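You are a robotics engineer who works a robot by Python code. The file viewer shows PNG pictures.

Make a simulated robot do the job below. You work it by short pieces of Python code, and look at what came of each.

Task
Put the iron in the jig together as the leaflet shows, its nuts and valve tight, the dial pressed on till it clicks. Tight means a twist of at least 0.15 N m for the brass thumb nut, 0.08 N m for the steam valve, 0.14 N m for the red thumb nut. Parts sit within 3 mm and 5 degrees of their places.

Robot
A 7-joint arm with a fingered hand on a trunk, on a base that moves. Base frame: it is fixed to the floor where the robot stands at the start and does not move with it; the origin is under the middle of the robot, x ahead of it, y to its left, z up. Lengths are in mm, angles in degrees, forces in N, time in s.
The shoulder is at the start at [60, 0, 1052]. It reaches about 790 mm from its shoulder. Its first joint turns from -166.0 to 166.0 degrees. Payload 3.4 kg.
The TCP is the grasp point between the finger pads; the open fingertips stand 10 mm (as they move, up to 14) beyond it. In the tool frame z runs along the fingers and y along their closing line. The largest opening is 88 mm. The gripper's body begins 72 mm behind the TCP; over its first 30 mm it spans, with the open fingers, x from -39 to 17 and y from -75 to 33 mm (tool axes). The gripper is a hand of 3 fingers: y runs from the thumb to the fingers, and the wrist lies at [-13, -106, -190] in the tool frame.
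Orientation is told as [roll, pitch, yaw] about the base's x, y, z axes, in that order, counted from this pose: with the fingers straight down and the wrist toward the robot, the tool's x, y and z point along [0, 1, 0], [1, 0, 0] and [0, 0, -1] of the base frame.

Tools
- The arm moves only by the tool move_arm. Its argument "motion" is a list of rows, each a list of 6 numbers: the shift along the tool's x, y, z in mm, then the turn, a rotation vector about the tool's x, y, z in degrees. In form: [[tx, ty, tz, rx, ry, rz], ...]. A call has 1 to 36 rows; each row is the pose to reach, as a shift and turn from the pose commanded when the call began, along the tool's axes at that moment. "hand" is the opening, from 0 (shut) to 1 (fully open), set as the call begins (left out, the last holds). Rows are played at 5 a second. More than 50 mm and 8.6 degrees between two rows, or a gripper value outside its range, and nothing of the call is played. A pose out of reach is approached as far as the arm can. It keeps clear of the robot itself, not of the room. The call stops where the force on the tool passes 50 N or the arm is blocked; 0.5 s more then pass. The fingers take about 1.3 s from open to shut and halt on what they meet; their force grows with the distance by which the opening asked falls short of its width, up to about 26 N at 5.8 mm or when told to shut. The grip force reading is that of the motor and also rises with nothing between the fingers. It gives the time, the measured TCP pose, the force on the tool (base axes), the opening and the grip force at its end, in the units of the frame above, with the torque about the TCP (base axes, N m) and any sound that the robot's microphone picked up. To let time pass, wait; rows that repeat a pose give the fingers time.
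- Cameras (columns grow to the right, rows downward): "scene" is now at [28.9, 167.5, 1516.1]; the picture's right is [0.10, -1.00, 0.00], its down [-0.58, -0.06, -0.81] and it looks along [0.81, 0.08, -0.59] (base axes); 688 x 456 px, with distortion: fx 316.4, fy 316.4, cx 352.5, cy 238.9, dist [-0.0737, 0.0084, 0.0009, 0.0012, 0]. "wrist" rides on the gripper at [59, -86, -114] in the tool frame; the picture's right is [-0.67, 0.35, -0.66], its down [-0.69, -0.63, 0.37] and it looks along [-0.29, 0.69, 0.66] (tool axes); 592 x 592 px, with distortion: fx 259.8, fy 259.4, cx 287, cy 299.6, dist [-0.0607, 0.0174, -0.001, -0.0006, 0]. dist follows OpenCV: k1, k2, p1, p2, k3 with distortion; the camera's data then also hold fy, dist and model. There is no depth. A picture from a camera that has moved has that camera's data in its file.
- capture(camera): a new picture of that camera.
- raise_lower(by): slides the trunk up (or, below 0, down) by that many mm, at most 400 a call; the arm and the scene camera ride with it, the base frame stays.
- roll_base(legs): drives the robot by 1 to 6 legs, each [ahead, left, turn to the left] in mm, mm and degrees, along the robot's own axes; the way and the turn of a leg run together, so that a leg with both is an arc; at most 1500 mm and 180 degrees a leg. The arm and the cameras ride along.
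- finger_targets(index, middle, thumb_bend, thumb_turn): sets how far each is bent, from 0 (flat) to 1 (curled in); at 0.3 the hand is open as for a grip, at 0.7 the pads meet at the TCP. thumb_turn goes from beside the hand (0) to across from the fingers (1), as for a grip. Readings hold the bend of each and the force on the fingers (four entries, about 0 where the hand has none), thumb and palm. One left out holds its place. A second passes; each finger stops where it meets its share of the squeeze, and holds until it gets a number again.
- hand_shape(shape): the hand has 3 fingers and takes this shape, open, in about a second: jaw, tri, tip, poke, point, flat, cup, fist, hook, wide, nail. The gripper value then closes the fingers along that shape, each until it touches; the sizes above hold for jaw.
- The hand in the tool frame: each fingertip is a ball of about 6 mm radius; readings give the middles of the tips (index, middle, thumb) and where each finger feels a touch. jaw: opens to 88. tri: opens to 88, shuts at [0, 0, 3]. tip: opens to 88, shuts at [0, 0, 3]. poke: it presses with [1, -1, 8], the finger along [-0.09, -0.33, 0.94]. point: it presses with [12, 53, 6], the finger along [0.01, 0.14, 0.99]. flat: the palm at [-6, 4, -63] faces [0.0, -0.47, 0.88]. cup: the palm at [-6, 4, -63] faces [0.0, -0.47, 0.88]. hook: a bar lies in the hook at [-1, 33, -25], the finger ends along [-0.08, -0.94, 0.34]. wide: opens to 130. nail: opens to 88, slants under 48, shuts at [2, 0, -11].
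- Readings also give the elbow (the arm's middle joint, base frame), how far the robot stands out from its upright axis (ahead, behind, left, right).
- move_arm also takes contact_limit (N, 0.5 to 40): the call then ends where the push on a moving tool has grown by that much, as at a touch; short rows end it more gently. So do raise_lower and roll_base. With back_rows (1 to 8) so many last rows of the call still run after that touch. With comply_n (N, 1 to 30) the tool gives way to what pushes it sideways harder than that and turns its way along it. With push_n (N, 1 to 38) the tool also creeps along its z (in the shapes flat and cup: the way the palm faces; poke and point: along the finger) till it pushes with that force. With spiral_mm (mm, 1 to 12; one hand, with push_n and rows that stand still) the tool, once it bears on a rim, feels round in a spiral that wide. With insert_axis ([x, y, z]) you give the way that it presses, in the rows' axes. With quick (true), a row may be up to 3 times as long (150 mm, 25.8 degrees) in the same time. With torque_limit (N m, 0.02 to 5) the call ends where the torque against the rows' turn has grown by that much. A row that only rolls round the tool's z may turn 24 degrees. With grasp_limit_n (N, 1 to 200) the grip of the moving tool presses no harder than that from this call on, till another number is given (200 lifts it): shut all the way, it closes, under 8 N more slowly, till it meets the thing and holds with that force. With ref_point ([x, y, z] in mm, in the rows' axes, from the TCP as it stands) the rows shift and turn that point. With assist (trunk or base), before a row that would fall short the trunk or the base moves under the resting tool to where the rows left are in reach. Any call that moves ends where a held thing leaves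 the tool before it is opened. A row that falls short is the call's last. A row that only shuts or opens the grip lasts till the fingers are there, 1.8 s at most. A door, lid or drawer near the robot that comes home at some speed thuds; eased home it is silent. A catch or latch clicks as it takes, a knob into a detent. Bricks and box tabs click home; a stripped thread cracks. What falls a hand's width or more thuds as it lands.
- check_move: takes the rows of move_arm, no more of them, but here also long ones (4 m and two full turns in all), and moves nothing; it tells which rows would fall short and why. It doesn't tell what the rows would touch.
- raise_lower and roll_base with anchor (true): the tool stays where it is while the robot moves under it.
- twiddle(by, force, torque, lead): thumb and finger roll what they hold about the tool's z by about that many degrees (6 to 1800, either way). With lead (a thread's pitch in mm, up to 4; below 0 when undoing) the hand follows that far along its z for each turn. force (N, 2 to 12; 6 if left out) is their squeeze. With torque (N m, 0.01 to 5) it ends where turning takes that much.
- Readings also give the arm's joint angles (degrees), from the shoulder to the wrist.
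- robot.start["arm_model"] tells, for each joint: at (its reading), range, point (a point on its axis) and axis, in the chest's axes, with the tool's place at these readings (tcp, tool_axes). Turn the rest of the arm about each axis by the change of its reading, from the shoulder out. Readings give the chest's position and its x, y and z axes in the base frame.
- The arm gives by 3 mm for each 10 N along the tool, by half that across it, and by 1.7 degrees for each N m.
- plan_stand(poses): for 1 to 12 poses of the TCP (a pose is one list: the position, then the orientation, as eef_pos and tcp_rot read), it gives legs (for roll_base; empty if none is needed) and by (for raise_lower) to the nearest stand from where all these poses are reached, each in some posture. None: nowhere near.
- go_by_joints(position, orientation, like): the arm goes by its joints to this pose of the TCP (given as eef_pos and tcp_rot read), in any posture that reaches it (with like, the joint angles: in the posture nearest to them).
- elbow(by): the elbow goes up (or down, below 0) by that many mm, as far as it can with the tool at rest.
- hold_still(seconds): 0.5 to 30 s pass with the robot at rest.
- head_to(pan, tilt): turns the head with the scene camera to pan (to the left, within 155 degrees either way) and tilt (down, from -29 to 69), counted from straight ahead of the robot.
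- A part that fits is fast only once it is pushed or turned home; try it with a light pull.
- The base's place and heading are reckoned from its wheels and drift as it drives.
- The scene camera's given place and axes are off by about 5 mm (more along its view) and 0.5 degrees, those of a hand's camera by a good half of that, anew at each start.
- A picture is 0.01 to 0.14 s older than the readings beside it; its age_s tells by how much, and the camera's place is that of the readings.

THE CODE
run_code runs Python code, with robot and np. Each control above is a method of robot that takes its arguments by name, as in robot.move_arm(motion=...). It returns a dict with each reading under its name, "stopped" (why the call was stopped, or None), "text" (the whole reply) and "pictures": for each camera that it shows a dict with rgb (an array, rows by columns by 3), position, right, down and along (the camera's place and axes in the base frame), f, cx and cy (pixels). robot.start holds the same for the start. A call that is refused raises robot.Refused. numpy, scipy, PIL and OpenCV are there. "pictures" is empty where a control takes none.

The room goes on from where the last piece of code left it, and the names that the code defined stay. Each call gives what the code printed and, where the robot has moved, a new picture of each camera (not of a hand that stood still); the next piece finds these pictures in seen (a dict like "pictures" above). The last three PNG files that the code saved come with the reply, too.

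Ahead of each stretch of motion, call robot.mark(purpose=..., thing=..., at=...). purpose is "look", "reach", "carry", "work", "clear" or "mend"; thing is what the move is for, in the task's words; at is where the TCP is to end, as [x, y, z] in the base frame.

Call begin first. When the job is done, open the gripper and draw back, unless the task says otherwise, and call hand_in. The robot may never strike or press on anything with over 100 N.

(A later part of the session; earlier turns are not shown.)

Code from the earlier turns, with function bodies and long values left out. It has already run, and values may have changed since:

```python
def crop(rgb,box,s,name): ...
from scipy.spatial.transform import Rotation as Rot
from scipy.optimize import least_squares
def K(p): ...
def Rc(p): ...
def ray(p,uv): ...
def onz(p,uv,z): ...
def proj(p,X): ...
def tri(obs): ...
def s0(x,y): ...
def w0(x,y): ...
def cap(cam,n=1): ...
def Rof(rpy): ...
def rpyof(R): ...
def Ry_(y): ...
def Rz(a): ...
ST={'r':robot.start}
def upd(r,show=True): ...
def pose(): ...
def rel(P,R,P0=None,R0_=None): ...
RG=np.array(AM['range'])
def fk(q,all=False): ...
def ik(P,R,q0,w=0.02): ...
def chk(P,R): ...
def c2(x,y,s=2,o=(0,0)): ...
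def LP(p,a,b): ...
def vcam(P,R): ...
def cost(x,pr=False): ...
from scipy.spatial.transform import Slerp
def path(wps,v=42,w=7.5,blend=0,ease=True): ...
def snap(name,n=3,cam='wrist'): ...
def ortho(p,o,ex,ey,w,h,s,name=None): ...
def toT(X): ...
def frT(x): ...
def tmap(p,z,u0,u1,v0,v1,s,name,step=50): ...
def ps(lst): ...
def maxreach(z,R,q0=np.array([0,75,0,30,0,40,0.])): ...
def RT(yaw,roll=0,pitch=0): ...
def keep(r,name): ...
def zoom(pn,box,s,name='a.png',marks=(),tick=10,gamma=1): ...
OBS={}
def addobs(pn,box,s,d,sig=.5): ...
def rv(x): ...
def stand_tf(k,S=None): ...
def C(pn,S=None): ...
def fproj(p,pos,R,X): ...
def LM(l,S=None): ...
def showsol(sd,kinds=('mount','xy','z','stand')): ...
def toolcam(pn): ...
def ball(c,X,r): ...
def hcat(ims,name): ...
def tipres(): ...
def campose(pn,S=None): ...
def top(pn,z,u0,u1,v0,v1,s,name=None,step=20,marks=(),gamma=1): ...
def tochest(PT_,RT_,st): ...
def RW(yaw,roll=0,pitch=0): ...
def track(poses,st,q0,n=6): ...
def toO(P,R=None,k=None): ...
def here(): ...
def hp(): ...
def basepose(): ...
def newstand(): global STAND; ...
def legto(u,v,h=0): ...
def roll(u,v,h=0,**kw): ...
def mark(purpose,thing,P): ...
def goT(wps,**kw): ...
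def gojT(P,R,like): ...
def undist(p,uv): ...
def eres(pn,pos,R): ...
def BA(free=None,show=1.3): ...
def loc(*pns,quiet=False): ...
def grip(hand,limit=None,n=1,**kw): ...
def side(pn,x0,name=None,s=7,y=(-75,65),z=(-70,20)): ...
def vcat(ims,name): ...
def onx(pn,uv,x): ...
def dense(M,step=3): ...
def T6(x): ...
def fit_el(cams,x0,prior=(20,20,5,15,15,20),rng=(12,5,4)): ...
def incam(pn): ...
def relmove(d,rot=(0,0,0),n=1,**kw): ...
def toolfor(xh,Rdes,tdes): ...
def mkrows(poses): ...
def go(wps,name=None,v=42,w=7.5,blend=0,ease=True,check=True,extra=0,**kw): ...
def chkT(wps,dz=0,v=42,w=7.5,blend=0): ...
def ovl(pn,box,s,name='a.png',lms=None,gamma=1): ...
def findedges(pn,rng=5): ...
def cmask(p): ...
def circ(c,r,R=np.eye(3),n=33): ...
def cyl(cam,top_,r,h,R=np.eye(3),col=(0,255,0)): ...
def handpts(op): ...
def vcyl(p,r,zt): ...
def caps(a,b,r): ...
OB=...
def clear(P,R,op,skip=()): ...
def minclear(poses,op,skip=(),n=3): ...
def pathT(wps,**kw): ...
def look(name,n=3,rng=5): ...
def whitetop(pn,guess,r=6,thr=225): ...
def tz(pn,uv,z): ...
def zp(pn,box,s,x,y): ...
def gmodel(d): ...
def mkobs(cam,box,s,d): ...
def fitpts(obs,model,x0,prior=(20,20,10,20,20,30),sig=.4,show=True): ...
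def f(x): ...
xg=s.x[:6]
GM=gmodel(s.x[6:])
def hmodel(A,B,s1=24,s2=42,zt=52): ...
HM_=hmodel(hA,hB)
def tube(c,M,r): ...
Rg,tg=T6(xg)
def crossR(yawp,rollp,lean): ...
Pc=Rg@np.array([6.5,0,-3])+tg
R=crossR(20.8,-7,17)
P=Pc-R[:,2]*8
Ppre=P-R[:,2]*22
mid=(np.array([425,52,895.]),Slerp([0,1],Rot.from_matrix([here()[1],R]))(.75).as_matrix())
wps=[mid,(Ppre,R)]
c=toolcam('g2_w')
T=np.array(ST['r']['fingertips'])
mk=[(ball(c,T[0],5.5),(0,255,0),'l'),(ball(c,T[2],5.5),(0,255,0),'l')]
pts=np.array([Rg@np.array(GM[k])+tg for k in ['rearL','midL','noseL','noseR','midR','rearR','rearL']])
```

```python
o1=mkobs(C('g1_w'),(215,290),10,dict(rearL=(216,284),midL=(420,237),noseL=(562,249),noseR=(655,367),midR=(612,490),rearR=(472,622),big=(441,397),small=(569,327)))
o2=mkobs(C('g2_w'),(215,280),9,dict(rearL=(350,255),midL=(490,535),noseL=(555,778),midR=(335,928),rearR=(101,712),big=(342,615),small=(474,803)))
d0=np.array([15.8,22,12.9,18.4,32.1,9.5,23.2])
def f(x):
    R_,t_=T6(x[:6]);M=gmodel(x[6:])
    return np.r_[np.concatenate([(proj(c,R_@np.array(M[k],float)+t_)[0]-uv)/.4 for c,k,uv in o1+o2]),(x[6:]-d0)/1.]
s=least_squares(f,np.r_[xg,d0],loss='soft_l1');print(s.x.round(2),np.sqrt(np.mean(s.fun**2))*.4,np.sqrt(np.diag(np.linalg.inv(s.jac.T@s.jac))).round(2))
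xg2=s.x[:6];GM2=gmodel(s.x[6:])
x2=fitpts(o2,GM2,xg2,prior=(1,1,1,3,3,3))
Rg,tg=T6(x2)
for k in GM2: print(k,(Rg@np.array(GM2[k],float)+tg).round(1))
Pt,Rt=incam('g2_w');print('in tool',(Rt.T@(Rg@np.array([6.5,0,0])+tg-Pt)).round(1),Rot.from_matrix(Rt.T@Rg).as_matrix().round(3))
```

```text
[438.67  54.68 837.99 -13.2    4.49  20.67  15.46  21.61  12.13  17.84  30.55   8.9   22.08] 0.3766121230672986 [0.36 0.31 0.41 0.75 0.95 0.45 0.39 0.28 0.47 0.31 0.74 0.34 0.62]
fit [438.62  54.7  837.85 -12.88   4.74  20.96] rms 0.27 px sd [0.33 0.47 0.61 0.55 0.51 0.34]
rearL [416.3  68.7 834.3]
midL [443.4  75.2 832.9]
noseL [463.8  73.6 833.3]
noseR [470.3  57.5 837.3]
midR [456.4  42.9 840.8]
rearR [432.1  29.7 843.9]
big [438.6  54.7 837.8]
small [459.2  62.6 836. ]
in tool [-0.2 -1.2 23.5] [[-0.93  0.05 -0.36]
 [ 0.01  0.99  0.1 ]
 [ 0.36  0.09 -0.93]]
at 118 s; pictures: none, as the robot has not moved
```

```python
r=upd(robot.hold_still(seconds=0.5));print(r['fingertips'],r['bend'],r['opening']);hp()
c=toolcam('g2_w')
def onplane(c,uv,p0,n):
    d=ray(c,uv);d=np.ravel(d);return c['position']+d*((np.array(p0)-c['position'])@np.array(n))/(d@np.array(n))
for x in (5,7,9): print('IP face centre',onplane(c,c2(452,630,4,(150,250)),[x,0,0],[1,0,0]).round(1),'rim',onplane(c,c2(403,660,4,(150,250)),[x,0,0],[1,0,0]).round(1))
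# fit with mat constraint
def f(x):
    R_,t_=T6(x[:6]);M=gmodel(x[6:13])
    zl=[(R_@np.array([*M[k][:2],-2.8])+t_)[2] for k in('rearL','midL','noseL')]
    sh=[np.zeros(3),x[13:16]]
    e=[]
    for oo,d in zip((o1,o2),sh): e+= [(proj(c,R_@np.array(M[k],float)+t_+d)[0]-uv)/.4 for c,k,uv in oo]
    return np.r_[np.concatenate(e),(x[6:13]-d0)/1.5,(min(zl)-828.2)/.3,x[13:16]/1.2]
s=least_squares(f,np.r_[xg,d0,0,0,0],loss='soft_l1');print(s.x.round(2),np.sqrt(np.mean(s.fun**2))*.4)
GM3=gmodel(s.x[6:13]);x3=s.x[:6].copy();x3[:3]+=s.x[13:16];Rg,tg=T6(x3)
for k in GM3: print(k,(Rg@np.array(GM3[k],float)+tg).round(1))
for uv in [(148,908),(175,900)]: print('rail1 end',[onz(C('g2_w'),c2(*uv,9,(215,280)),z).round(1) for z in (834,836,838)])
for uv in [(185,628),(219,603)]: print('rail2 end',[onz(C('g2_w'),c2(*uv,4,(150,250)),z).round(1) for z in (834,836,838)])
```

```text
t 118.8 pos [806.2, 365.3, 858.4] rot [-16.7, 7.2, 121.8] F [-0.2, -0.6, -0.1] T [-0.01, -0.02, 0.01] open 53.1 gf 3.8 stop None
    {'mean force': [-0.2, -0.18, -0.14]}
[[0.9, 27.8, -8.9], [-7.8, -2.6, -46.6], [0.1, -29.6, -6.1]] [0.56, 0.98, 0.37, 1.0] 53.1
  T: [437.5  58.3 858.4] yaw 110.7 roll -16.7 pitch 7.2 q [-2, 65, 7, 29, 27, 82, -116] chest z 960.1
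Traceback (most recent call last):
  File "code99", line 5, in <module>
    for x in (5,7,9): print('IP face centre',onplane(c,c2(452,630,4,(150,250)),[x,0,0],[1,0,0]).round(1),'rim',onplane(c,c2(403,660,4,(150,250)),[x,0,0],[1,0,0]).round(1))
                                             ~~~~~~~^^^^^^^^^^^^^^^^^^^^^^^^^^^^^^^^^^^^^^^^^^^
  File "code99", line 4, in onplane
    d=ray(c,uv);d=np.ravel(d);return c['position']+d*((np.array(p0)-c['position'])@np.array(n))/(d@np.array(n))
                                                                                                 ~^~~~~~~~~~~~
ValueError: matmul: Input operand 1 has a mismatch in its core dimension 0, with gufunc signature (n?,k),(k,m?)->(n?,m?) (size 3 is different from 6)
at 119 s; pictures: scene, wrist
```

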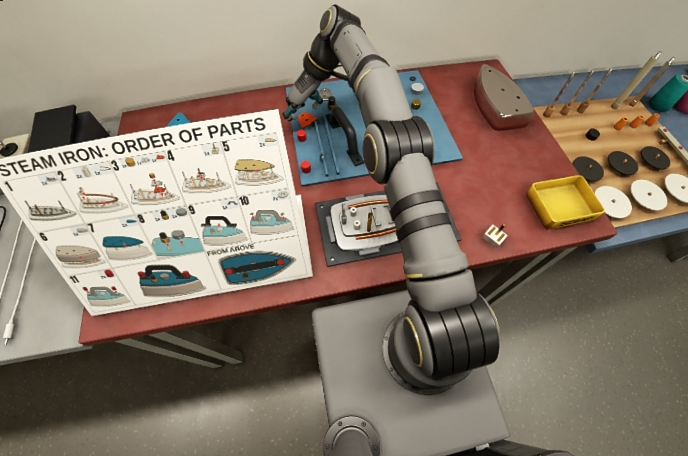

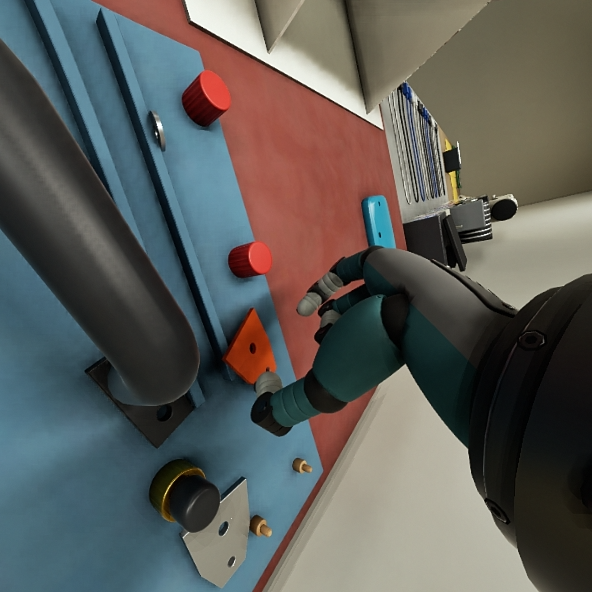

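```python
def onplane(c,uv,p0,n):
    o,d=ray(c,uv);o=np.ravel(o);d=np.ravel(d);n=np.array(n,float);return o+d*((np.array(p0)-o)@n)/(d@n)
for x in (5,7,9): print('IP face centre',onplane(c,c2(452,630,4,(150,250)),[x,0,0],[1,0,0]).round(1),'rim',onplane(c,c2(403,660,4,(150,250)),[x,0,0],[1,0,0]).round(1))
def f(x):
    R_,t_=T6(x[:6]);M=gmodel(x[6:13])
    zl=[(R_@np.array([*M[k][:2],-2.8])+t_)[2] for k in('rearL','midL','noseL')]
    sh=[np.zeros(3),x[13:16]]
    e=[]
    for oo,d in zip((o1,o2),sh): e+= [(proj(c,R_@np.array(M[k],float)+t_+d)[0]-uv)/.4 for c,k,uv in oo]
    return np.r_[np.concatenate(e),(x[6:13]-d0)/1.5,(min(zl)-828.2)/.3,x[13:16]/1.2]
s=least_squares(f,np.r_[xg,d0,0,0,0],loss='soft_l1');print(s.x.round(2),np.sqrt(np.mean(s.fun**2))*.4)
GM3=gmodel(s.x[6:13]);x3=s.x[:6].copy();x3[:3]+=s.x[13:16];Rg,tg=T6(x3)
for k in GM3: print(k,(Rg@np.array(GM3[k],float)+tg).round(1))
for uv in [(148,908),(175,900)]: print('rail1 end',[onz(C('g2_w'),c2(*uv,9,(215,280)),z).round(1) for z in (834,836,838)])
for uv in [(185,628),(219,603)]: print('rail2 end',[onz(C('g2_w'),c2(*uv,4,(150,250)),z).round(1) for z in (834,836,838)])
```

```text
IP face centre [  5.  -46.5 -20.1] rim [  5.  -49.4 -13.3]
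IP face centre [  7.  -48.  -23.5] rim [  7.  -50.9 -17. ]
IP face centre [  9.  -49.5 -26.9] rim [  9.  -52.3 -20.6]
[440.77  55.47 835.96 -13.27   4.11  20.59  15.64  21.9   12.17  18.08  30.44   8.9   22.15  -1.34   0.5    0.32] 0.2932784239947254
rearL [417.   70.3 832.4]
midL [444.3  76.6 831.3]
noseL [464.7  74.7 832.1]
noseR [471.   58.6 836.1]
midR [457.3  43.9 839.5]
rearR [432.7  30.7 842.4]
big [439.4  56.  836.3]
small [460.1  63.7 834.7]
rail1 end [array([450.3,  34.1, 834. ]), array([449.2,  32.9, 836. ]), array([448.1,  31.7, 838. ])]
rail1 end [array([451.1,  36.3, 834. ]), array([450.,  35., 836.]), array([448.9,  33.8, 838. ])]
rail2 end [array([450.1,   8.5, 834. ]), array([449. ,   7.7, 836. ]), array([447.9,   6.9, 838. ])]
rail2 end [array([450.2,  14.2, 834. ]), array([449.1,  13.3, 836. ]), array([448. ,  12.3, 838. ])]
at 119 s; pictures: none, as the robot has not moved
```

```python
R=crossR(20.6,-4,17)
Pc=Rg@np.array([8.5,0,0])+tg
T=np.array(ST['r']['fingertips']);m=(T[0]+T[2])/2
P=np.r_[Pc[:2],0]-R@m;P[2]=828.2+5.5-(R@T[0])[2]
Pg_,Rg_=P.copy(),R.copy()
print(P.round(1),'index',(P+R@T[0]).round(1),'thumb',(P+R@T[2]).round(1))
Pt,Rt=incam('g2_w');off=here()[0]-Pt;print('reading - cam',off.round(1))
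tgt=P-R[:,2]*4+off*0.7
print(chkT([(tgt,R),(P+R[:,2]*4,R)]),minclear([(P,R)],50))
goT([(tgt,R)],v=14,w=3,contact_limit=3,extra=1)
look('g3');zoom('g3_w',(235,280,355,400),9,'a.png',gamma=.7)
```

```text
[449.7  60.3 827.4] index [436.5  85.6 833.7] thumb [458.2  32.4 835.3]
reading - cam [ 0.6 -0.  -1.1]
would fall short: row 1 (row 1: the arm is stretched; short by 13.0 mm and 1.0 degrees; no clear posture reaches the last pose from here; it does with the base 100.0 mm ahead and 0.0 to the left; it does with the tool turned by [8.0, -13.0, 1.0] degrees about the base axes; with assist the robot looks for a place from which the rows are in reach) [('handle', 15.1), ('red2', 15.8), ('h3', 17.6)]
NOT MOVED would fall short: row 4, 5 (row 4: the arm is stretched; short by 6.0 mm and 1.0 degrees; the last pose is in reach with the trunk moved by 50.0 mm; with assist the robot looks for a place from which the rows are in reach)
fingertips at the last pose, as now bent (base frame): [[800.0, 392.0, 839.0], [812.0, 367.0, 878.0], [831.0, 343.0, 841.0]]
Traceback (most recent call last):
  File "code101", line 10, in <module>
    goT([(tgt,R)],v=14,w=3,contact_limit=3,extra=1)
    ~~~^^^^^^^^^^^^^^^^^^^^^^^^^^^^^^^^^^^^^^^^^^^^
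  File "code25", line 24, in goT
    r=go([toO(P,R) for P,R in wps],**kw);hp();return r
  File "code50", line 16, in go
    if 'every row is in reach' not in t: print('NOT MOVED',t);raise RuntimeError('reach')
                                                              ^^^^^^^^^^^^^^^^^^^^^^^^^^^
RuntimeError: reach
at 119 s; pictures: scene, wrist
```

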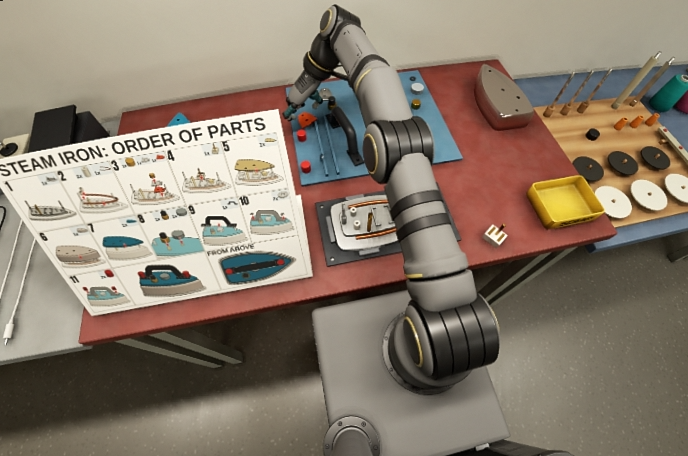

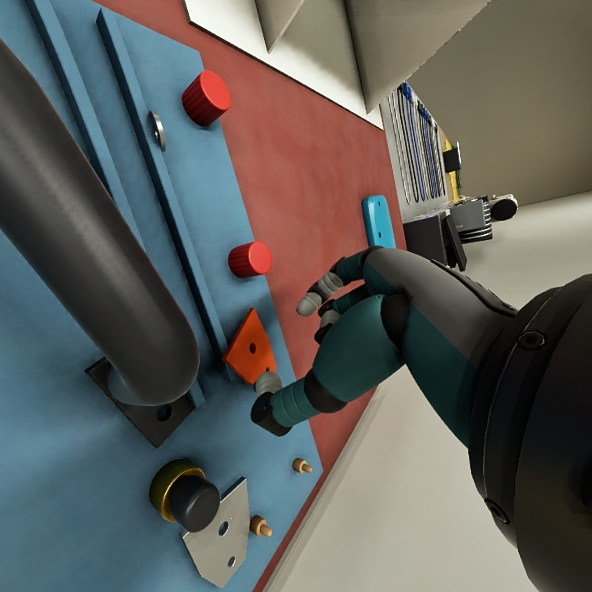

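```python
print(RG.tolist())
def wdist(P,R,dz=0):
    u,v,h=basepose();sh=np.array([u+60*np.cos(np.radians(h)),v+60*np.sin(np.radians(h)),ST['r']['chest position'][2]+dz]);return np.linalg.norm(P+R@np.array([-13,-106,-190.])-sh)
print('now',wdist(*here()))
def gpose(yaw,roll_,lean):
    R=crossR(yaw,roll_,lean);P=np.r_[Pc[:2],0]-R@m;P[2]=828.2+5.5-(R@T[0])[2];return P,R
for yaw,ro,lean in [(20.6,-4,17),(20.6,-4,19),(20.6,-4,21),(18,-4,18),(18,-5,19),(16,-4,17)]:
    P,R=gpose(yaw,ro,lean)
    print(yaw,ro,lean,round(wdist(P,R),1),round(wdist(P,R,60),1),chkT([(P-R[:,2]*4,R),(P+R[:,2]*2,R)],v=14,w=3)[:90],'|',chkT([(P-R[:,2]*4,R),(P+R[:,2]*2,R)],dz=50,v=14,w=3)[:90])
```

```text
[[-164.0, 164.0], [-84.0, 118.0], [-147.0, 147.0], [2.0, 147.0], [-164.0, 164.0], [-115.0, 115.0], [-172.0, 172.0]]
now 569.4450454866289
20.6 -4 17 578.8 575.7 would fall short: row 3, 4 (row 3: the arm is stretched; short by 9.0 mm and 1.0 degrees;  | every row is in reach
20.6 -4 19 572.8 569.9 every row is in reach | every row is in reach
20.6 -4 21 566.9 564.1 every row is in reach | every row is in reach
18 -4 18 571.3 568.2 every row is in reach | every row is in reach
18 -5 19 567.6 564.4 every row is in reach | every row is in reach
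16 -4 17 570.9 567.7 every row is in reach | every row is in reach
at 119 s; pictures: scene, wrist
```

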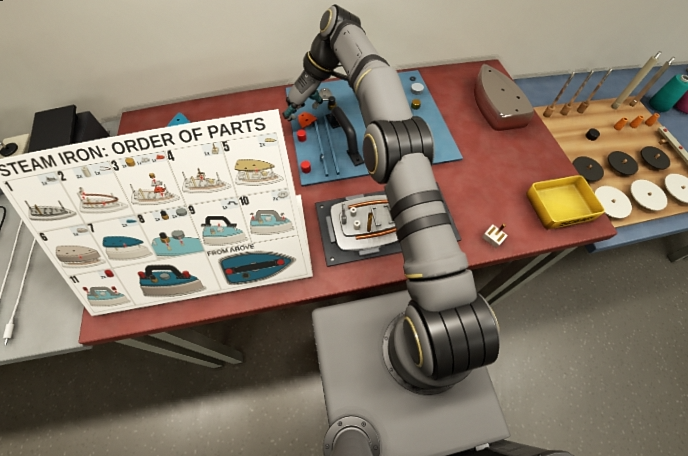

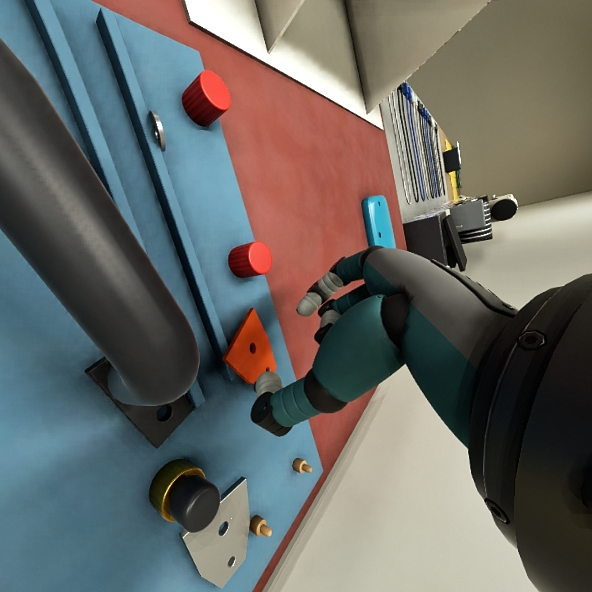

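```python
P,R=gpose(19.5,-4.5,19);Pg_,Rg_=P.copy(),R.copy()
print(P.round(1),'index',(P+R@T[0]).round(1),'thumb',(P+R@T[2]).round(1),wdist(P,R),minclear([(P,R)],50))
tgt=P+[0,0,4]+off*0.7
goT([(tgt+[-1,0,10],R),(tgt,R)],v=14,w=3,contact_limit=3,extra=1)
look('g3');zoom('g3_w',(235,280,355,400),9,'a.png',gamma=.7)
```

```text
[450.   60.3 827.8] index [437.   85.7 833.7] thumb [457.7  32.2 835.8] 570.5394534214823 [('handle', 12.3), ('red2', 15.4), ('h3', 16.7)]
t 120.5 pos [818.1, 369.8, 831.7] rot [-19.0, 4.4, 120.6] F [0.3, -0.4, -0.3] T [0.0, -0.01, 0.01] open 53.1 gf 3.8 stop None
    {"joints allow a turn about the tool's z of": [70.0, 0.0]}
  T: [450.   60.4 831.7] yaw 109.5 roll -19.0 pitch 4.4 q [-1, 70, 9, 26, 29, 79, -118] chest z 960.2
  cam says [450.92  61.32 831.55] [-19.02   4.3  109.52] ['mAB', 'mBC']
at 121 s; pictures: scene, wrist, a.png
```

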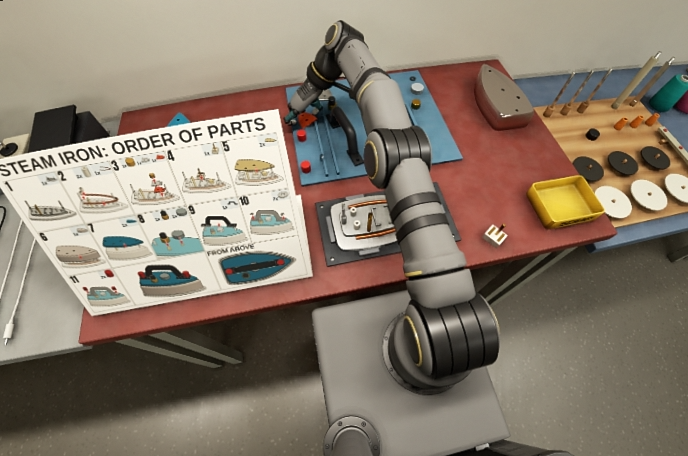

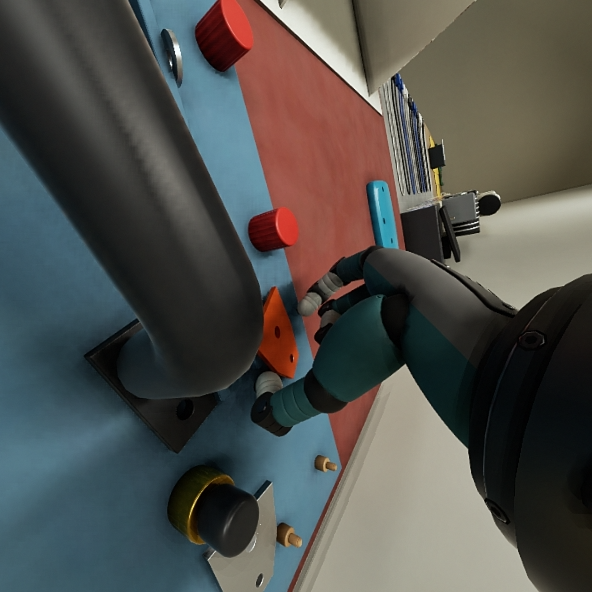

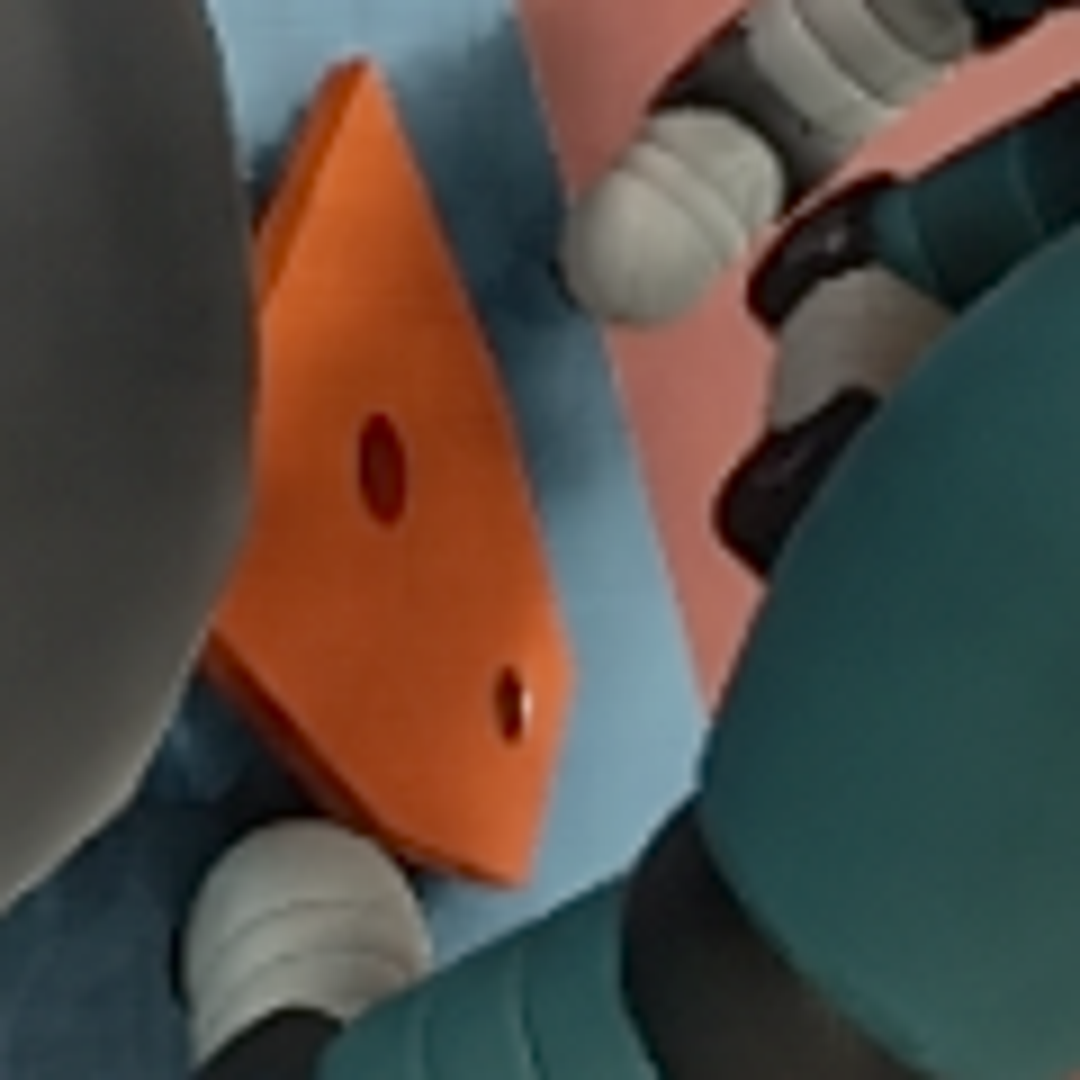

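```python
o3=mkobs(C('g3_w'),(235,280),9,dict(rearL=(368,62),midL=(505,385),noseL=(574,668),noseR=(527,880),midR=(400,845),big=(383,468),small=(514,705)))
def f(x):
    R_,t_=T6(x[:6]);M=gmodel(x[6:13])
    zl=[(R_@np.array([*M[k][:2],-2.8])+t_)[2] for k in('rearL','midL','noseL')]
    sh=[x[16:19],x[13:16],np.zeros(3)]
    e=[]
    for oo,d in zip((o1,o2,o3),sh): e+= [(proj(c,R_@np.array(M[k],float)+t_+d)[0]-uv)/.4 for c,k,uv in oo]
    return np.r_[np.concatenate(e),(x[6:13]-d0)/1.5,(min(zl)-828.2)/.5,x[13:19]/1.2]
s=least_squares(f,np.r_[x3,d0,np.zeros(6)],loss='soft_l1');print(s.x.round(2),np.sqrt(np.mean(s.fun**2))*.4)
GM3=gmodel(s.x[6:13]);x4=s.x[:6].copy();Rg,tg=T6(x4)
Pt,Rt=incam('g3_w')
for nm,t_ in (('index',T[0]),('thumb',T[2])): print(nm,(Pt+Rt@t_).round(1),'in gasket',(Rg.T@(Pt+Rt@t_-tg)).round(1))
for uv in [(183,775),(232,770)]: print('rail1 end',[onz(C('g3_w'),c2(*uv,9,(235,280)),z).round(1) for z in (834,836,838)])
```

```text
[440.24  55.93 836.39 -13.53   4.54  20.7   15.58  21.95  12.23  18.48  30.65   8.95  22.88  -0.83   0.27  -0.35   0.51  -0.45  -0.5 ] 0.3861610484790874
index [437.9  86.8 837.6] in gasket [ 8.6 28.4  8.7]
thumb [458.7  33.2 839.5] in gasket [  8.9 -27.9  -2.8]
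rail1 end [array([449.1,  34.6, 834. ]), array([447.8,  32.9, 836. ]), array([446.5,  31.1, 838. ])]
rail1 end [array([451. ,  38.3, 834. ]), array([449.7,  36.5, 836. ]), array([448.4,  34.6, 838. ])]
at 121 s; pictures: none, as the robot has not moved
```

```python
Pn,Rn=here()
Rd=crossR(19.5,-9.5,19);rot=Rot.from_matrix(Rd@Rn.T).as_rotvec(degrees=True)
Pc=Rg@np.array([8.5,0,-1.4])+tg
Pd=np.r_[Pc[:2],0]-Rd@m;Pd[2]=828.2+4-(Rd@T[0])[2]
d=Pd-Pt;print(d.round(1),rot.round(1))
dl=Rn.T@d;rl=Rn.T@rot
d1=Rn.T@np.r_[d[:2],d[2]+5.4]
rows=[np.r_[d1*.5,rl*.5],np.r_[d1,rl]]+[np.r_[d1+(dl-d1)*k/4,rl] for k in (1,2,3,4)]
rows=[list(map(float,r)) for r in rows]
print(robot.check_move(motion=rows)['text'][:100])
r=upd(robot.move_arm(motion=rows,hand=0.54,contact_limit=2));hp();print(r['fingertips'],r['finger forces'])
look('g4');zoom('g4_w',(235,280,355,400),9,'a.png',gamma=.7)
```

```text
[ 0.1 -2.  -2.8] [-4.8 -1.7 -0. ]
every row is in reach
fingertips at the last pose, as now bent (base frame): [[802.0, 391.0, 834.0],
t 122.1 pos [819.6, 368.5, 830.0] rot [-19.3, 9.2, 120.6] F [0.2, -0.7, 0.3] T [-0.01, 0.01, -0.04] open 48.1 gf 0.1 stop None
    {'touch': [[2.8, 27.5, -4.1], None, None], "joints allow a turn about the tool's z of": [210.0, 0.0]}
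  T: [451.2  58.8 830. ] yaw 109.5 roll -19.3 pitch 9.2 q [-2, 66, 7, 32, 26, 75, -118] chest z 960.2
[[0.0, 29.7, -11.2], [-7.5, -3.1, -39.8], [0.0, -30.3, -11.3]] [0.6, 0.1, 0.1, 0.0, 0.0, 0.1]
  cam says [452.64  58.88 829.83] [-19.41   9.18 109.45] ['mAB', 'mBC']
at 122 s; pictures: scene, wrist, a.png
```

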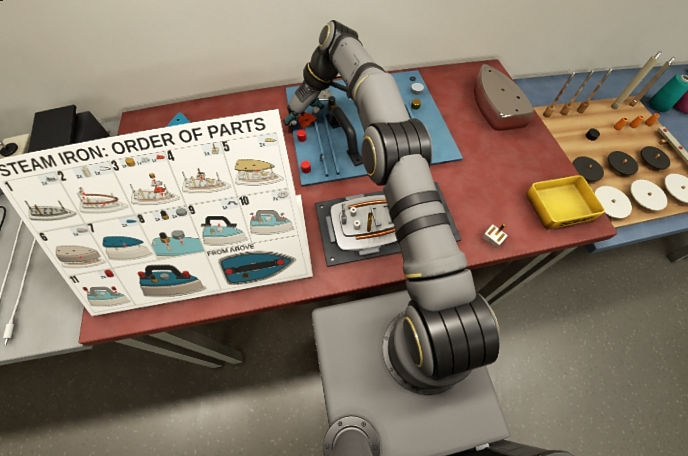

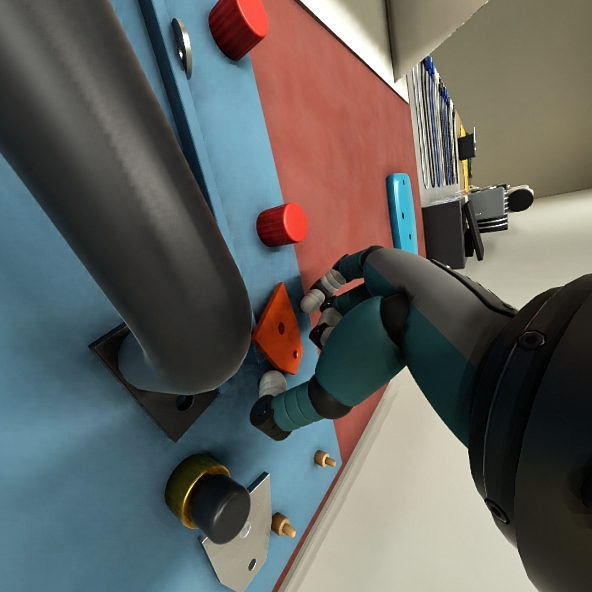

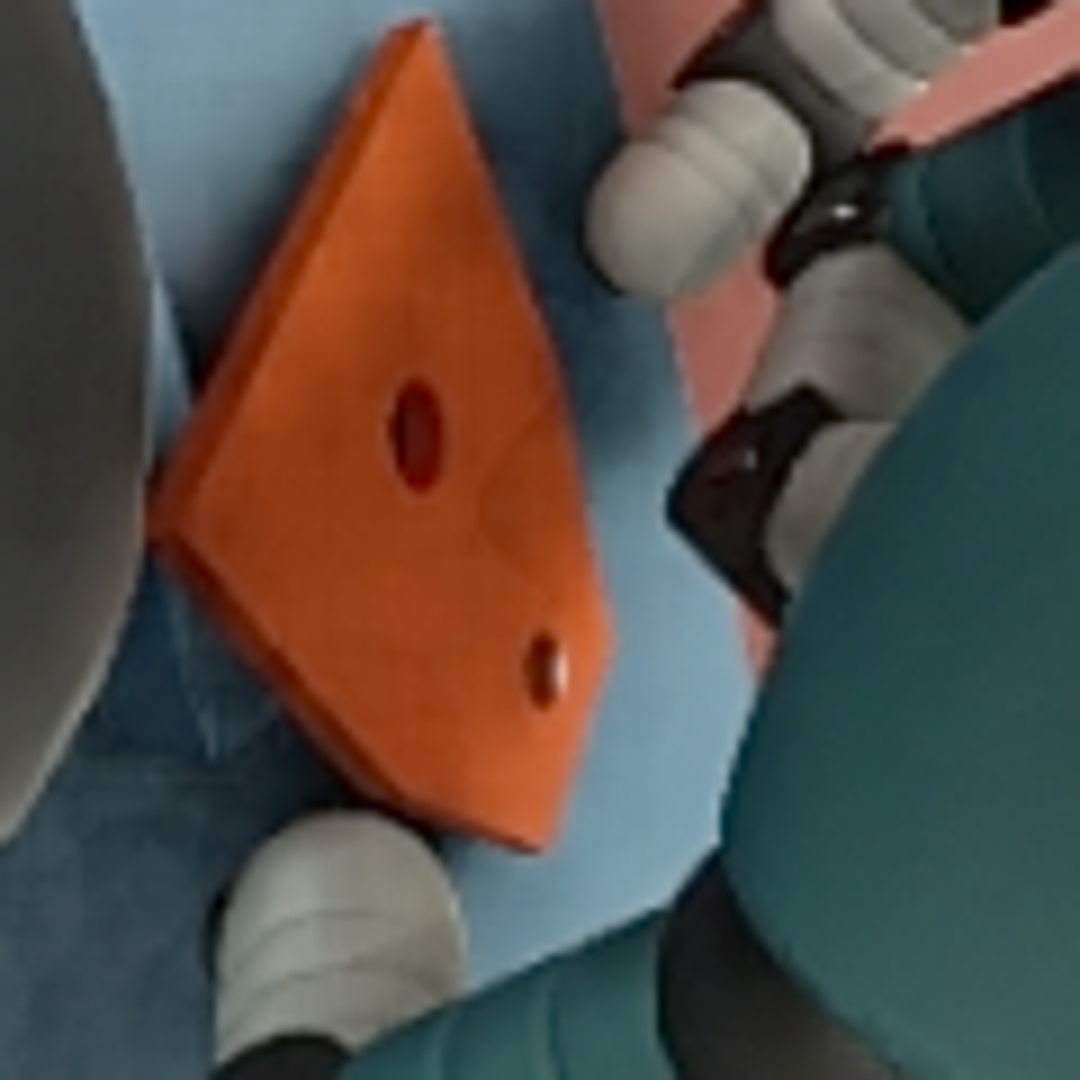

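```python
o4=mkobs(C('g4_w'),(235,280),9,dict(rearL=(432,22),midL=(565,365),noseL=(614,635),noseR=(548,848),midR=(400,815),rearR=(180,522),big=(418,436),small=(547,670)))
x5=fitpts(o4,GM3,x4,prior=(1,1,.6,2,2,2));Rg,tg=T6(x5)
Pt,Rt=incam('g4_w');T=np.array(ST['r']['fingertips'])
for nm,t_ in (('index',T[0]),('thumb',T[2]),('inail',[0,27.5,-4.1]),('tnail',[0,-28,-4.1]),('inail c',[0,18,-4.1]),('tnail c',[0,-18,-4.1])): print(nm,(Pt+Rt@np.array(t_)).round(1),'in gasket',(Rg.T@(Pt+Rt@np.array(t_)-tg)).round(1))
```

```text
fit [440.12  55.92 836.5  -12.7    4.29  19.92] rms 0.51 px sd [0.25 0.41 0.39 0.43 0.4  0.42]
index [438.8  86.9 835.5] in gasket [ 9.4 28.9  6.2]
thumb [458.5  31.  845.2] in gasket [  8.1 -31.    2.6]
inail [442.1  84.6 829.3] in gasket [12.1 27.  -0.4]
tnail [460.4  32.9 838.1] in gasket [ 11.  -28.3  -3.9]
inail c [445.2  75.8 830.8] in gasket [12.  17.6 -1. ]
tnail c [457.1  42.3 836.5] in gasket [ 11.2 -18.4  -3.2]
at 122 s; pictures: none, as the robot has not moved
```

```python
r=relmove([-2.1,-0.8,0],extra=3,push_n=3)
print(r['text'].split('\n')[0],r['fingertips'],r['finger forces'],r.get('touch'))
r=grip(0,5,n=2,push_n=3);hp();print(r.get('touch'))
look('g5');zoom('g5_w',(235,280,355,400),9,'a.png',gamma=.7)
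```

```text
t 123.1 pos [818.9, 367.4, 829.0] rot [-19.3, 9.4, 120.5] F [0.2, 1.8, 3.2] T [0.12, 0.03, -0.05] open 48.2 gf 0.2 stop None
    {'mean force': [0.47, 1.08, 3.3], 'touch': [[3.2, 27.9, -3.8], None, None], "joints allow a turn about the tool's z of": [210.0, 0.0]}
  T: [450.3  57.9 829. ] yaw 109.4 roll -19.3 pitch 9.4 q [-2, 65, 7, 33, 26, 74, -118] chest z 960.2
time: 123.1 [[0.0, 29.7, -11.2], [-7.5, -3.1, -39.8], [0.0, -30.3, -11.3]] [4.2, 0.0, 0.0, 0.1, 0.1, 0.0] [[3.2, 27.9, -3.8], None, None]
t 124.8 pos [819.1, 366.3, 829.6] rot [-19.2, 9.6, 120.5] F [0.9, 1.7, 4.6] T [-0.02, 0.01, -0.01] open 32.4 gf 5.0 stop None
    {'mean force': [0.32, 1.06, 3.66], 'touch': [[2.3, 19.3, -7.0], None, [2.3, -18.9, -8.3]], "joints allow a turn about the tool's z of": [210.0, 0.0]}
  tips [[0.9, 21.6, -11.0], [-8.1, -2.6, -45.2], [-0.4, -23.3, -11.7]] ff [5.9, 0.0, 0.0, 0.1, 5.6, 0.1]
  T: [450.3  56.8 829.6] yaw 109.4 roll -19.2 pitch 9.6 q [-2, 65, 7, 34, 26, 74, -118] chest z 960.2
[[2.3, 19.3, -7.0], None, [2.3, -18.9, -8.3]]
  cam says [450.26  57.66 828.71] [-19.22   9.51 109.39] ['mAB', 'mBC']
at 125 s; pictures: scene, wrist, a.png
```

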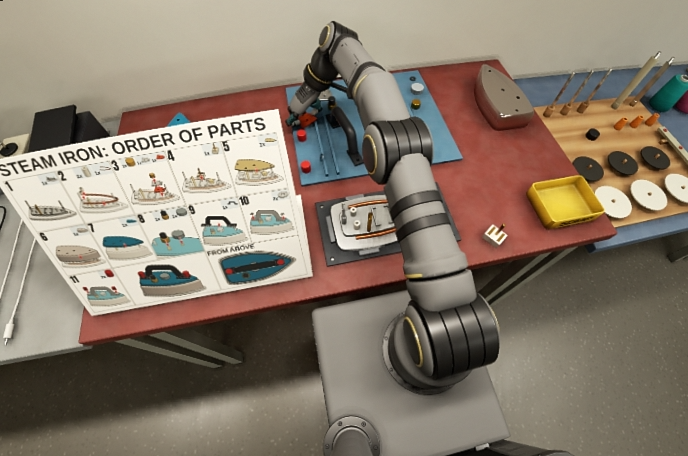

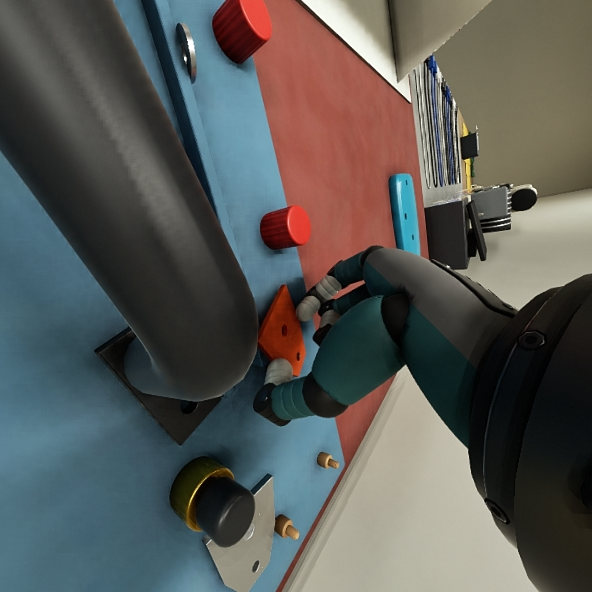

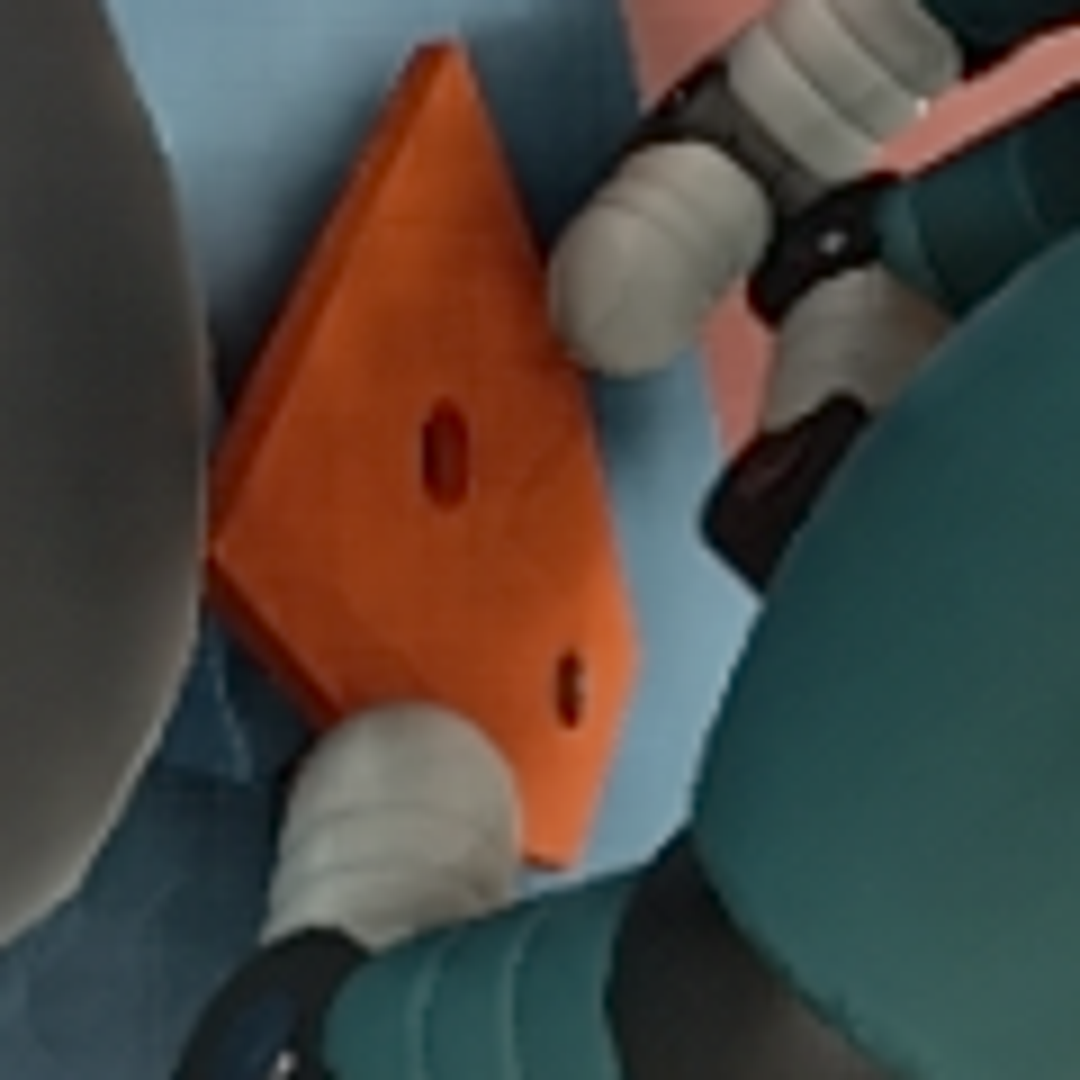

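```python
mark('carry','orange gasket',[123.3,-101,850])
r=relmove([-6,0,30],n=5,extra=1);print(r['fingertips'],r['finger forces'],r.get('touch'))
look('g6');zoom('g6_w',(235,280,355,400),9,'a.png',gamma=.7)
```

```text
t 126.3 pos [813.7, 365.6, 856.3] rot [-19.2, 9.7, 120.6] F [0.3, -0.1, 0.2] T [0.04, 0.03, -0.02] open 31.5 gf 2.6 stop None
    {'touch': [[3.0, 18.3, -6.4], None, [5.3, -20.0, -5.5]], "joints allow a turn about the tool's z of": [210.0, 0.0]}
  T: [444.9  57.1 856.3] yaw 109.5 roll -19.2 pitch 9.7 q [-2, 61, 7, 36, 26, 76, -117] chest z 960.1
[[1.0, 20.3, -11.1], [-8.1, -2.6, -45.2], [0.4, -22.9, -10.6]] [3.3, 0.0, 0.1, 0.0, 3.5, 0.1] [[3.0, 18.3, -6.4], None, [5.3, -20.0, -5.5]]
  cam says [444.91  58.19 856.1 ] [-19.14   9.58 109.48] ['mAB', 'mBC']
at 126 s; pictures: scene, wrist, a.png
```

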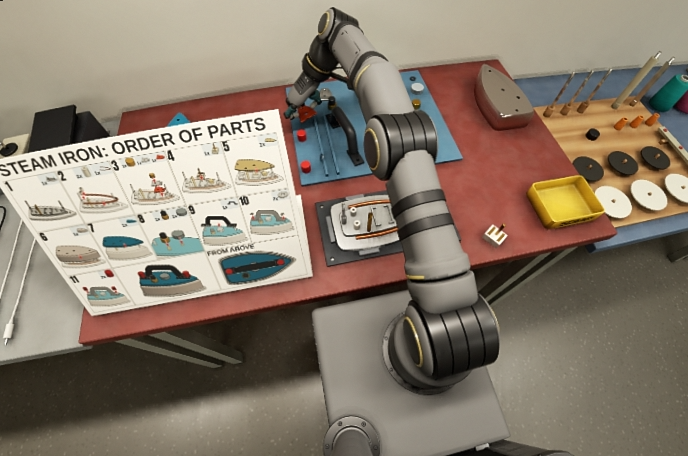

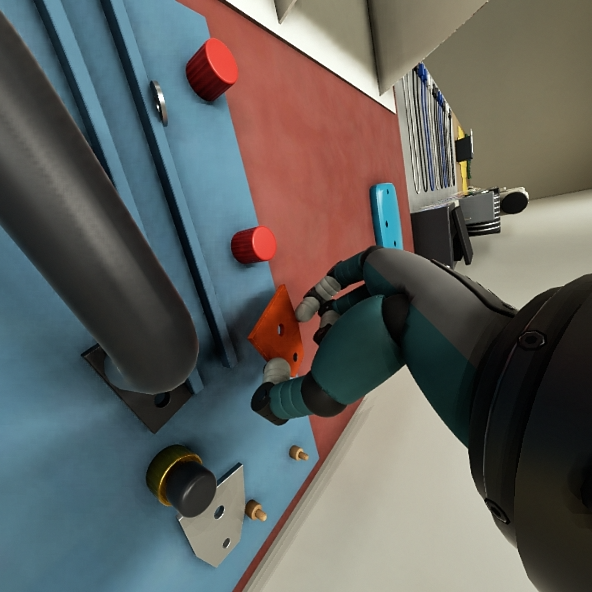

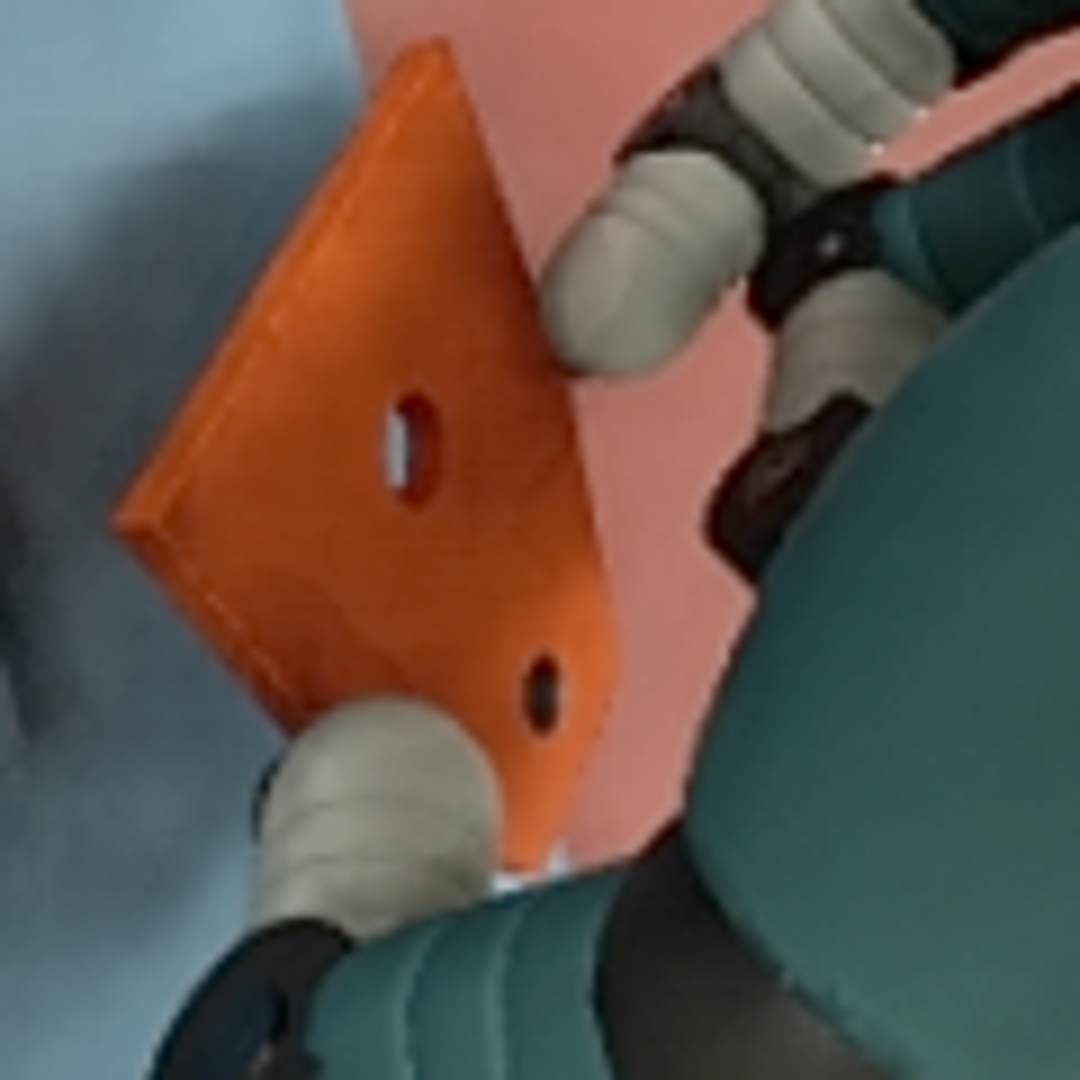

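```python
oh=mkobs(toolcam('g6_w'),(235,280),9,dict(rearL=(445,42),noseL=(622,668),rearR=(155,520),big=(414,449),small=(543,695)))
Pt,Rt=incam('g4_w');Rh0=Rt.T@Rg;th0=Rt.T@(tg-Pt)
x0=np.r_[th0+[-2,0,0],Rot.from_matrix(Rh0).as_euler('xyz',degrees=True)];print(x0.round(1))
xh=fitpts(oh,GM3,x0,prior=(3,3,3,8,8,8));Rh,th=T6(xh)
for t_ in ([3,18.3,-6.4],[5.3,-20,-5.5]): print('touch in gasket',(Rh.T@(np.array(t_)-th)).round(1))
ls=LM('ls:ls');lp=LM('lp:lp') if ('lp:lp' in {l for _,l in OBS}) else np.array([123.5,-118.5,857.2]);print(ls,lp)
Pd,Rd=toolfor(xh,Rz(-90),np.array([ls[0],ls[1],848.8+2.8]));print(Pd.round(1),rpyof(Rd).round(1),'wrist',(Pd+Rd@[-13,-106,-190]).round(0))
for st in [(-193,-73,0,-90),(-280,-73,0,-90),(-320,-73,0,-90),(-320,-73,0,-30),(-300,-150,0,-90),(-260,-200,0,-90),(-193,-280,0,-90)]:
    q,e=ik(*tochest(Pd,Rd,st),np.array([0,0,0,120,0,50,0.]));print(st,q.round(0),round(e,1),np.linalg.norm(Pd+Rd@[-13,-106,-190]-[st[0]+60,st[1],1050.6+st[3]]).round())
```

```text
[  7.8   0.3 -10.7 176.9 -23.6 178.8]
fit [  9.13   0.01  -9.78 178.06 -22.12 181.49] rms 0.15 px sd [0.39 0.67 0.8  0.59 0.43 0.34]
touch in gasket [ 6.5 18.5 -0.4]
touch in gasket [  5.6 -19.8  -3. ]
[123.33 -95.65 865.08] [ 123.52 -118.46  857.13]
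[ 123.7 -107.8  846. ] [-22.2  -1.4   1.4] wrist [  12.  -51. 1024.]
(-193, -73, 0, -90) [ -7. -19.   2. 147. -44.  33.  36.] 49.9 160.0
(-280, -73, 0, -90) [  6. -10.  11. 145. -76.  19.  65.] 0.1 242.0
(-320, -73, 0, -90) [ -2.  -1.   3. 136. -77.  20.  65.] 0.1 280.0
(-320, -73, 0, -30) [   9.   11.   14.  138. -111.   23.  100.] 0.1 273.0
(-300, -150, 0, -90) [-10.  -1.  12. 137. -71.  31.  72.] 0.1 278.0
(-260, -200, 0, -90) [-14.  -4.  21. 139. -65.  39.  78.] 0.0 267.0
(-193, -280, 0, -90) [-27.  -1.  30. 137. -57.  54.  88.] 0.0 279.0
at 126 s; pictures: none, as the robot has not moved
```

```python
P0,R0_=here()
R1=RW(100,-19,6);R2=RW(55,-21,0)
wps=[(np.array([428,52,915.]),R1),(np.array([385,15,940.]),RW(82,-20,3)),(np.array([290,-75,940.]),R2)]
print(minclear(pathT(wps,v=22,w=5,blend=1),40),chkT(wps,v=22,w=5,blend=1))
r=goT(wps,v=22,w=5,blend=1);print(r['finger forces'],r.get('touch'))
r=roll(-313,-73,0);print(r['finger forces'],r.get('touch'))
snap('g7');snap('g7',cam='scene');loc('g7_w','g7_s');print(basepose());hp()
```

```text
[('red2', 23.1), ('handle', 30.7), ('h3', 30.7)] every row is in reach
t 129.6 pos [686.2, 206.0, 941.9] rot [-20.9, -0.3, 66.0] F [-0.4, 0.4, 0.3] T [-0.02, 0.01, -0.01] open 29.5 gf 3.0 stop None
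    {'touch': [[1.9, 17.8, -4.8], None, [4.1, -20.6, -4.7]], "joints allow a turn about the tool's z of": [40.0, -150.0]}
  T: [289.1 -75.  941.9] yaw 54.9 roll -20.9 pitch -0.3 q [13, -2, 2, 117, 43, 39, -101] chest z 960.1
[3.4, 0.1, 0.1, 0.0, 3.2, 0.0] [[1.9, 17.8, -4.8], None, [4.1, -20.6, -4.7]]
t 131.1 pos [565.5, 180.4, 942.2] rot [-20.9, -0.1, 65.9] F [0.9, 0.4, -0.5] T [-0.01, -0.01, 0.01] open 29.7 gf 2.9 stop None
    {'touch': [[2.6, 17.5, -5.4], None, [4.3, -20.3, -4.9]]}
  base [-316.2  -68.3    0. ]
  T: [165.7 -76.9 942.2] yaw 54.8 roll -20.9 pitch -0.1 q [13, -2, 2, 117, 43, 39, -100] chest z 961.4
[3.8, 0.0, 0.1, 0.0, 3.6, 0.0] [[2.6, 17.5, -5.4], None, [4.3, -20.3, -4.9]]
loc [('g7_w', ['pAB', 'pBC', 'pCD', 'pDA', 'mAB', 'mCD', 'mDA'], array([ 0.02,  0.04, -0.05,  0.04, -0.08,  0.  ])), ('g7_s', ['pAB', 'pBC', 'pCD', 'pDA', 'mAB', 'mCD', 'mDA'], array([-0.06, -0.1 , -0.05, -0.02,  0.03, -0.02]))] [(('stand', 3), array([-1.39,  0.65, -0.27]), array([0.52, 0.97, 0.1 ]))]
(np.float64(-315.68167856310646), np.float64(-67.14059339103078), np.float64(-0.06912114629242794))
  T: [166.2 -76.5 942.2] yaw 54.7 roll -20.9 pitch -0.1 q [13, -2, 2, 117, 43, 39, -100] chest z 961.4
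at 131 s; pictures: scene, wrist
```

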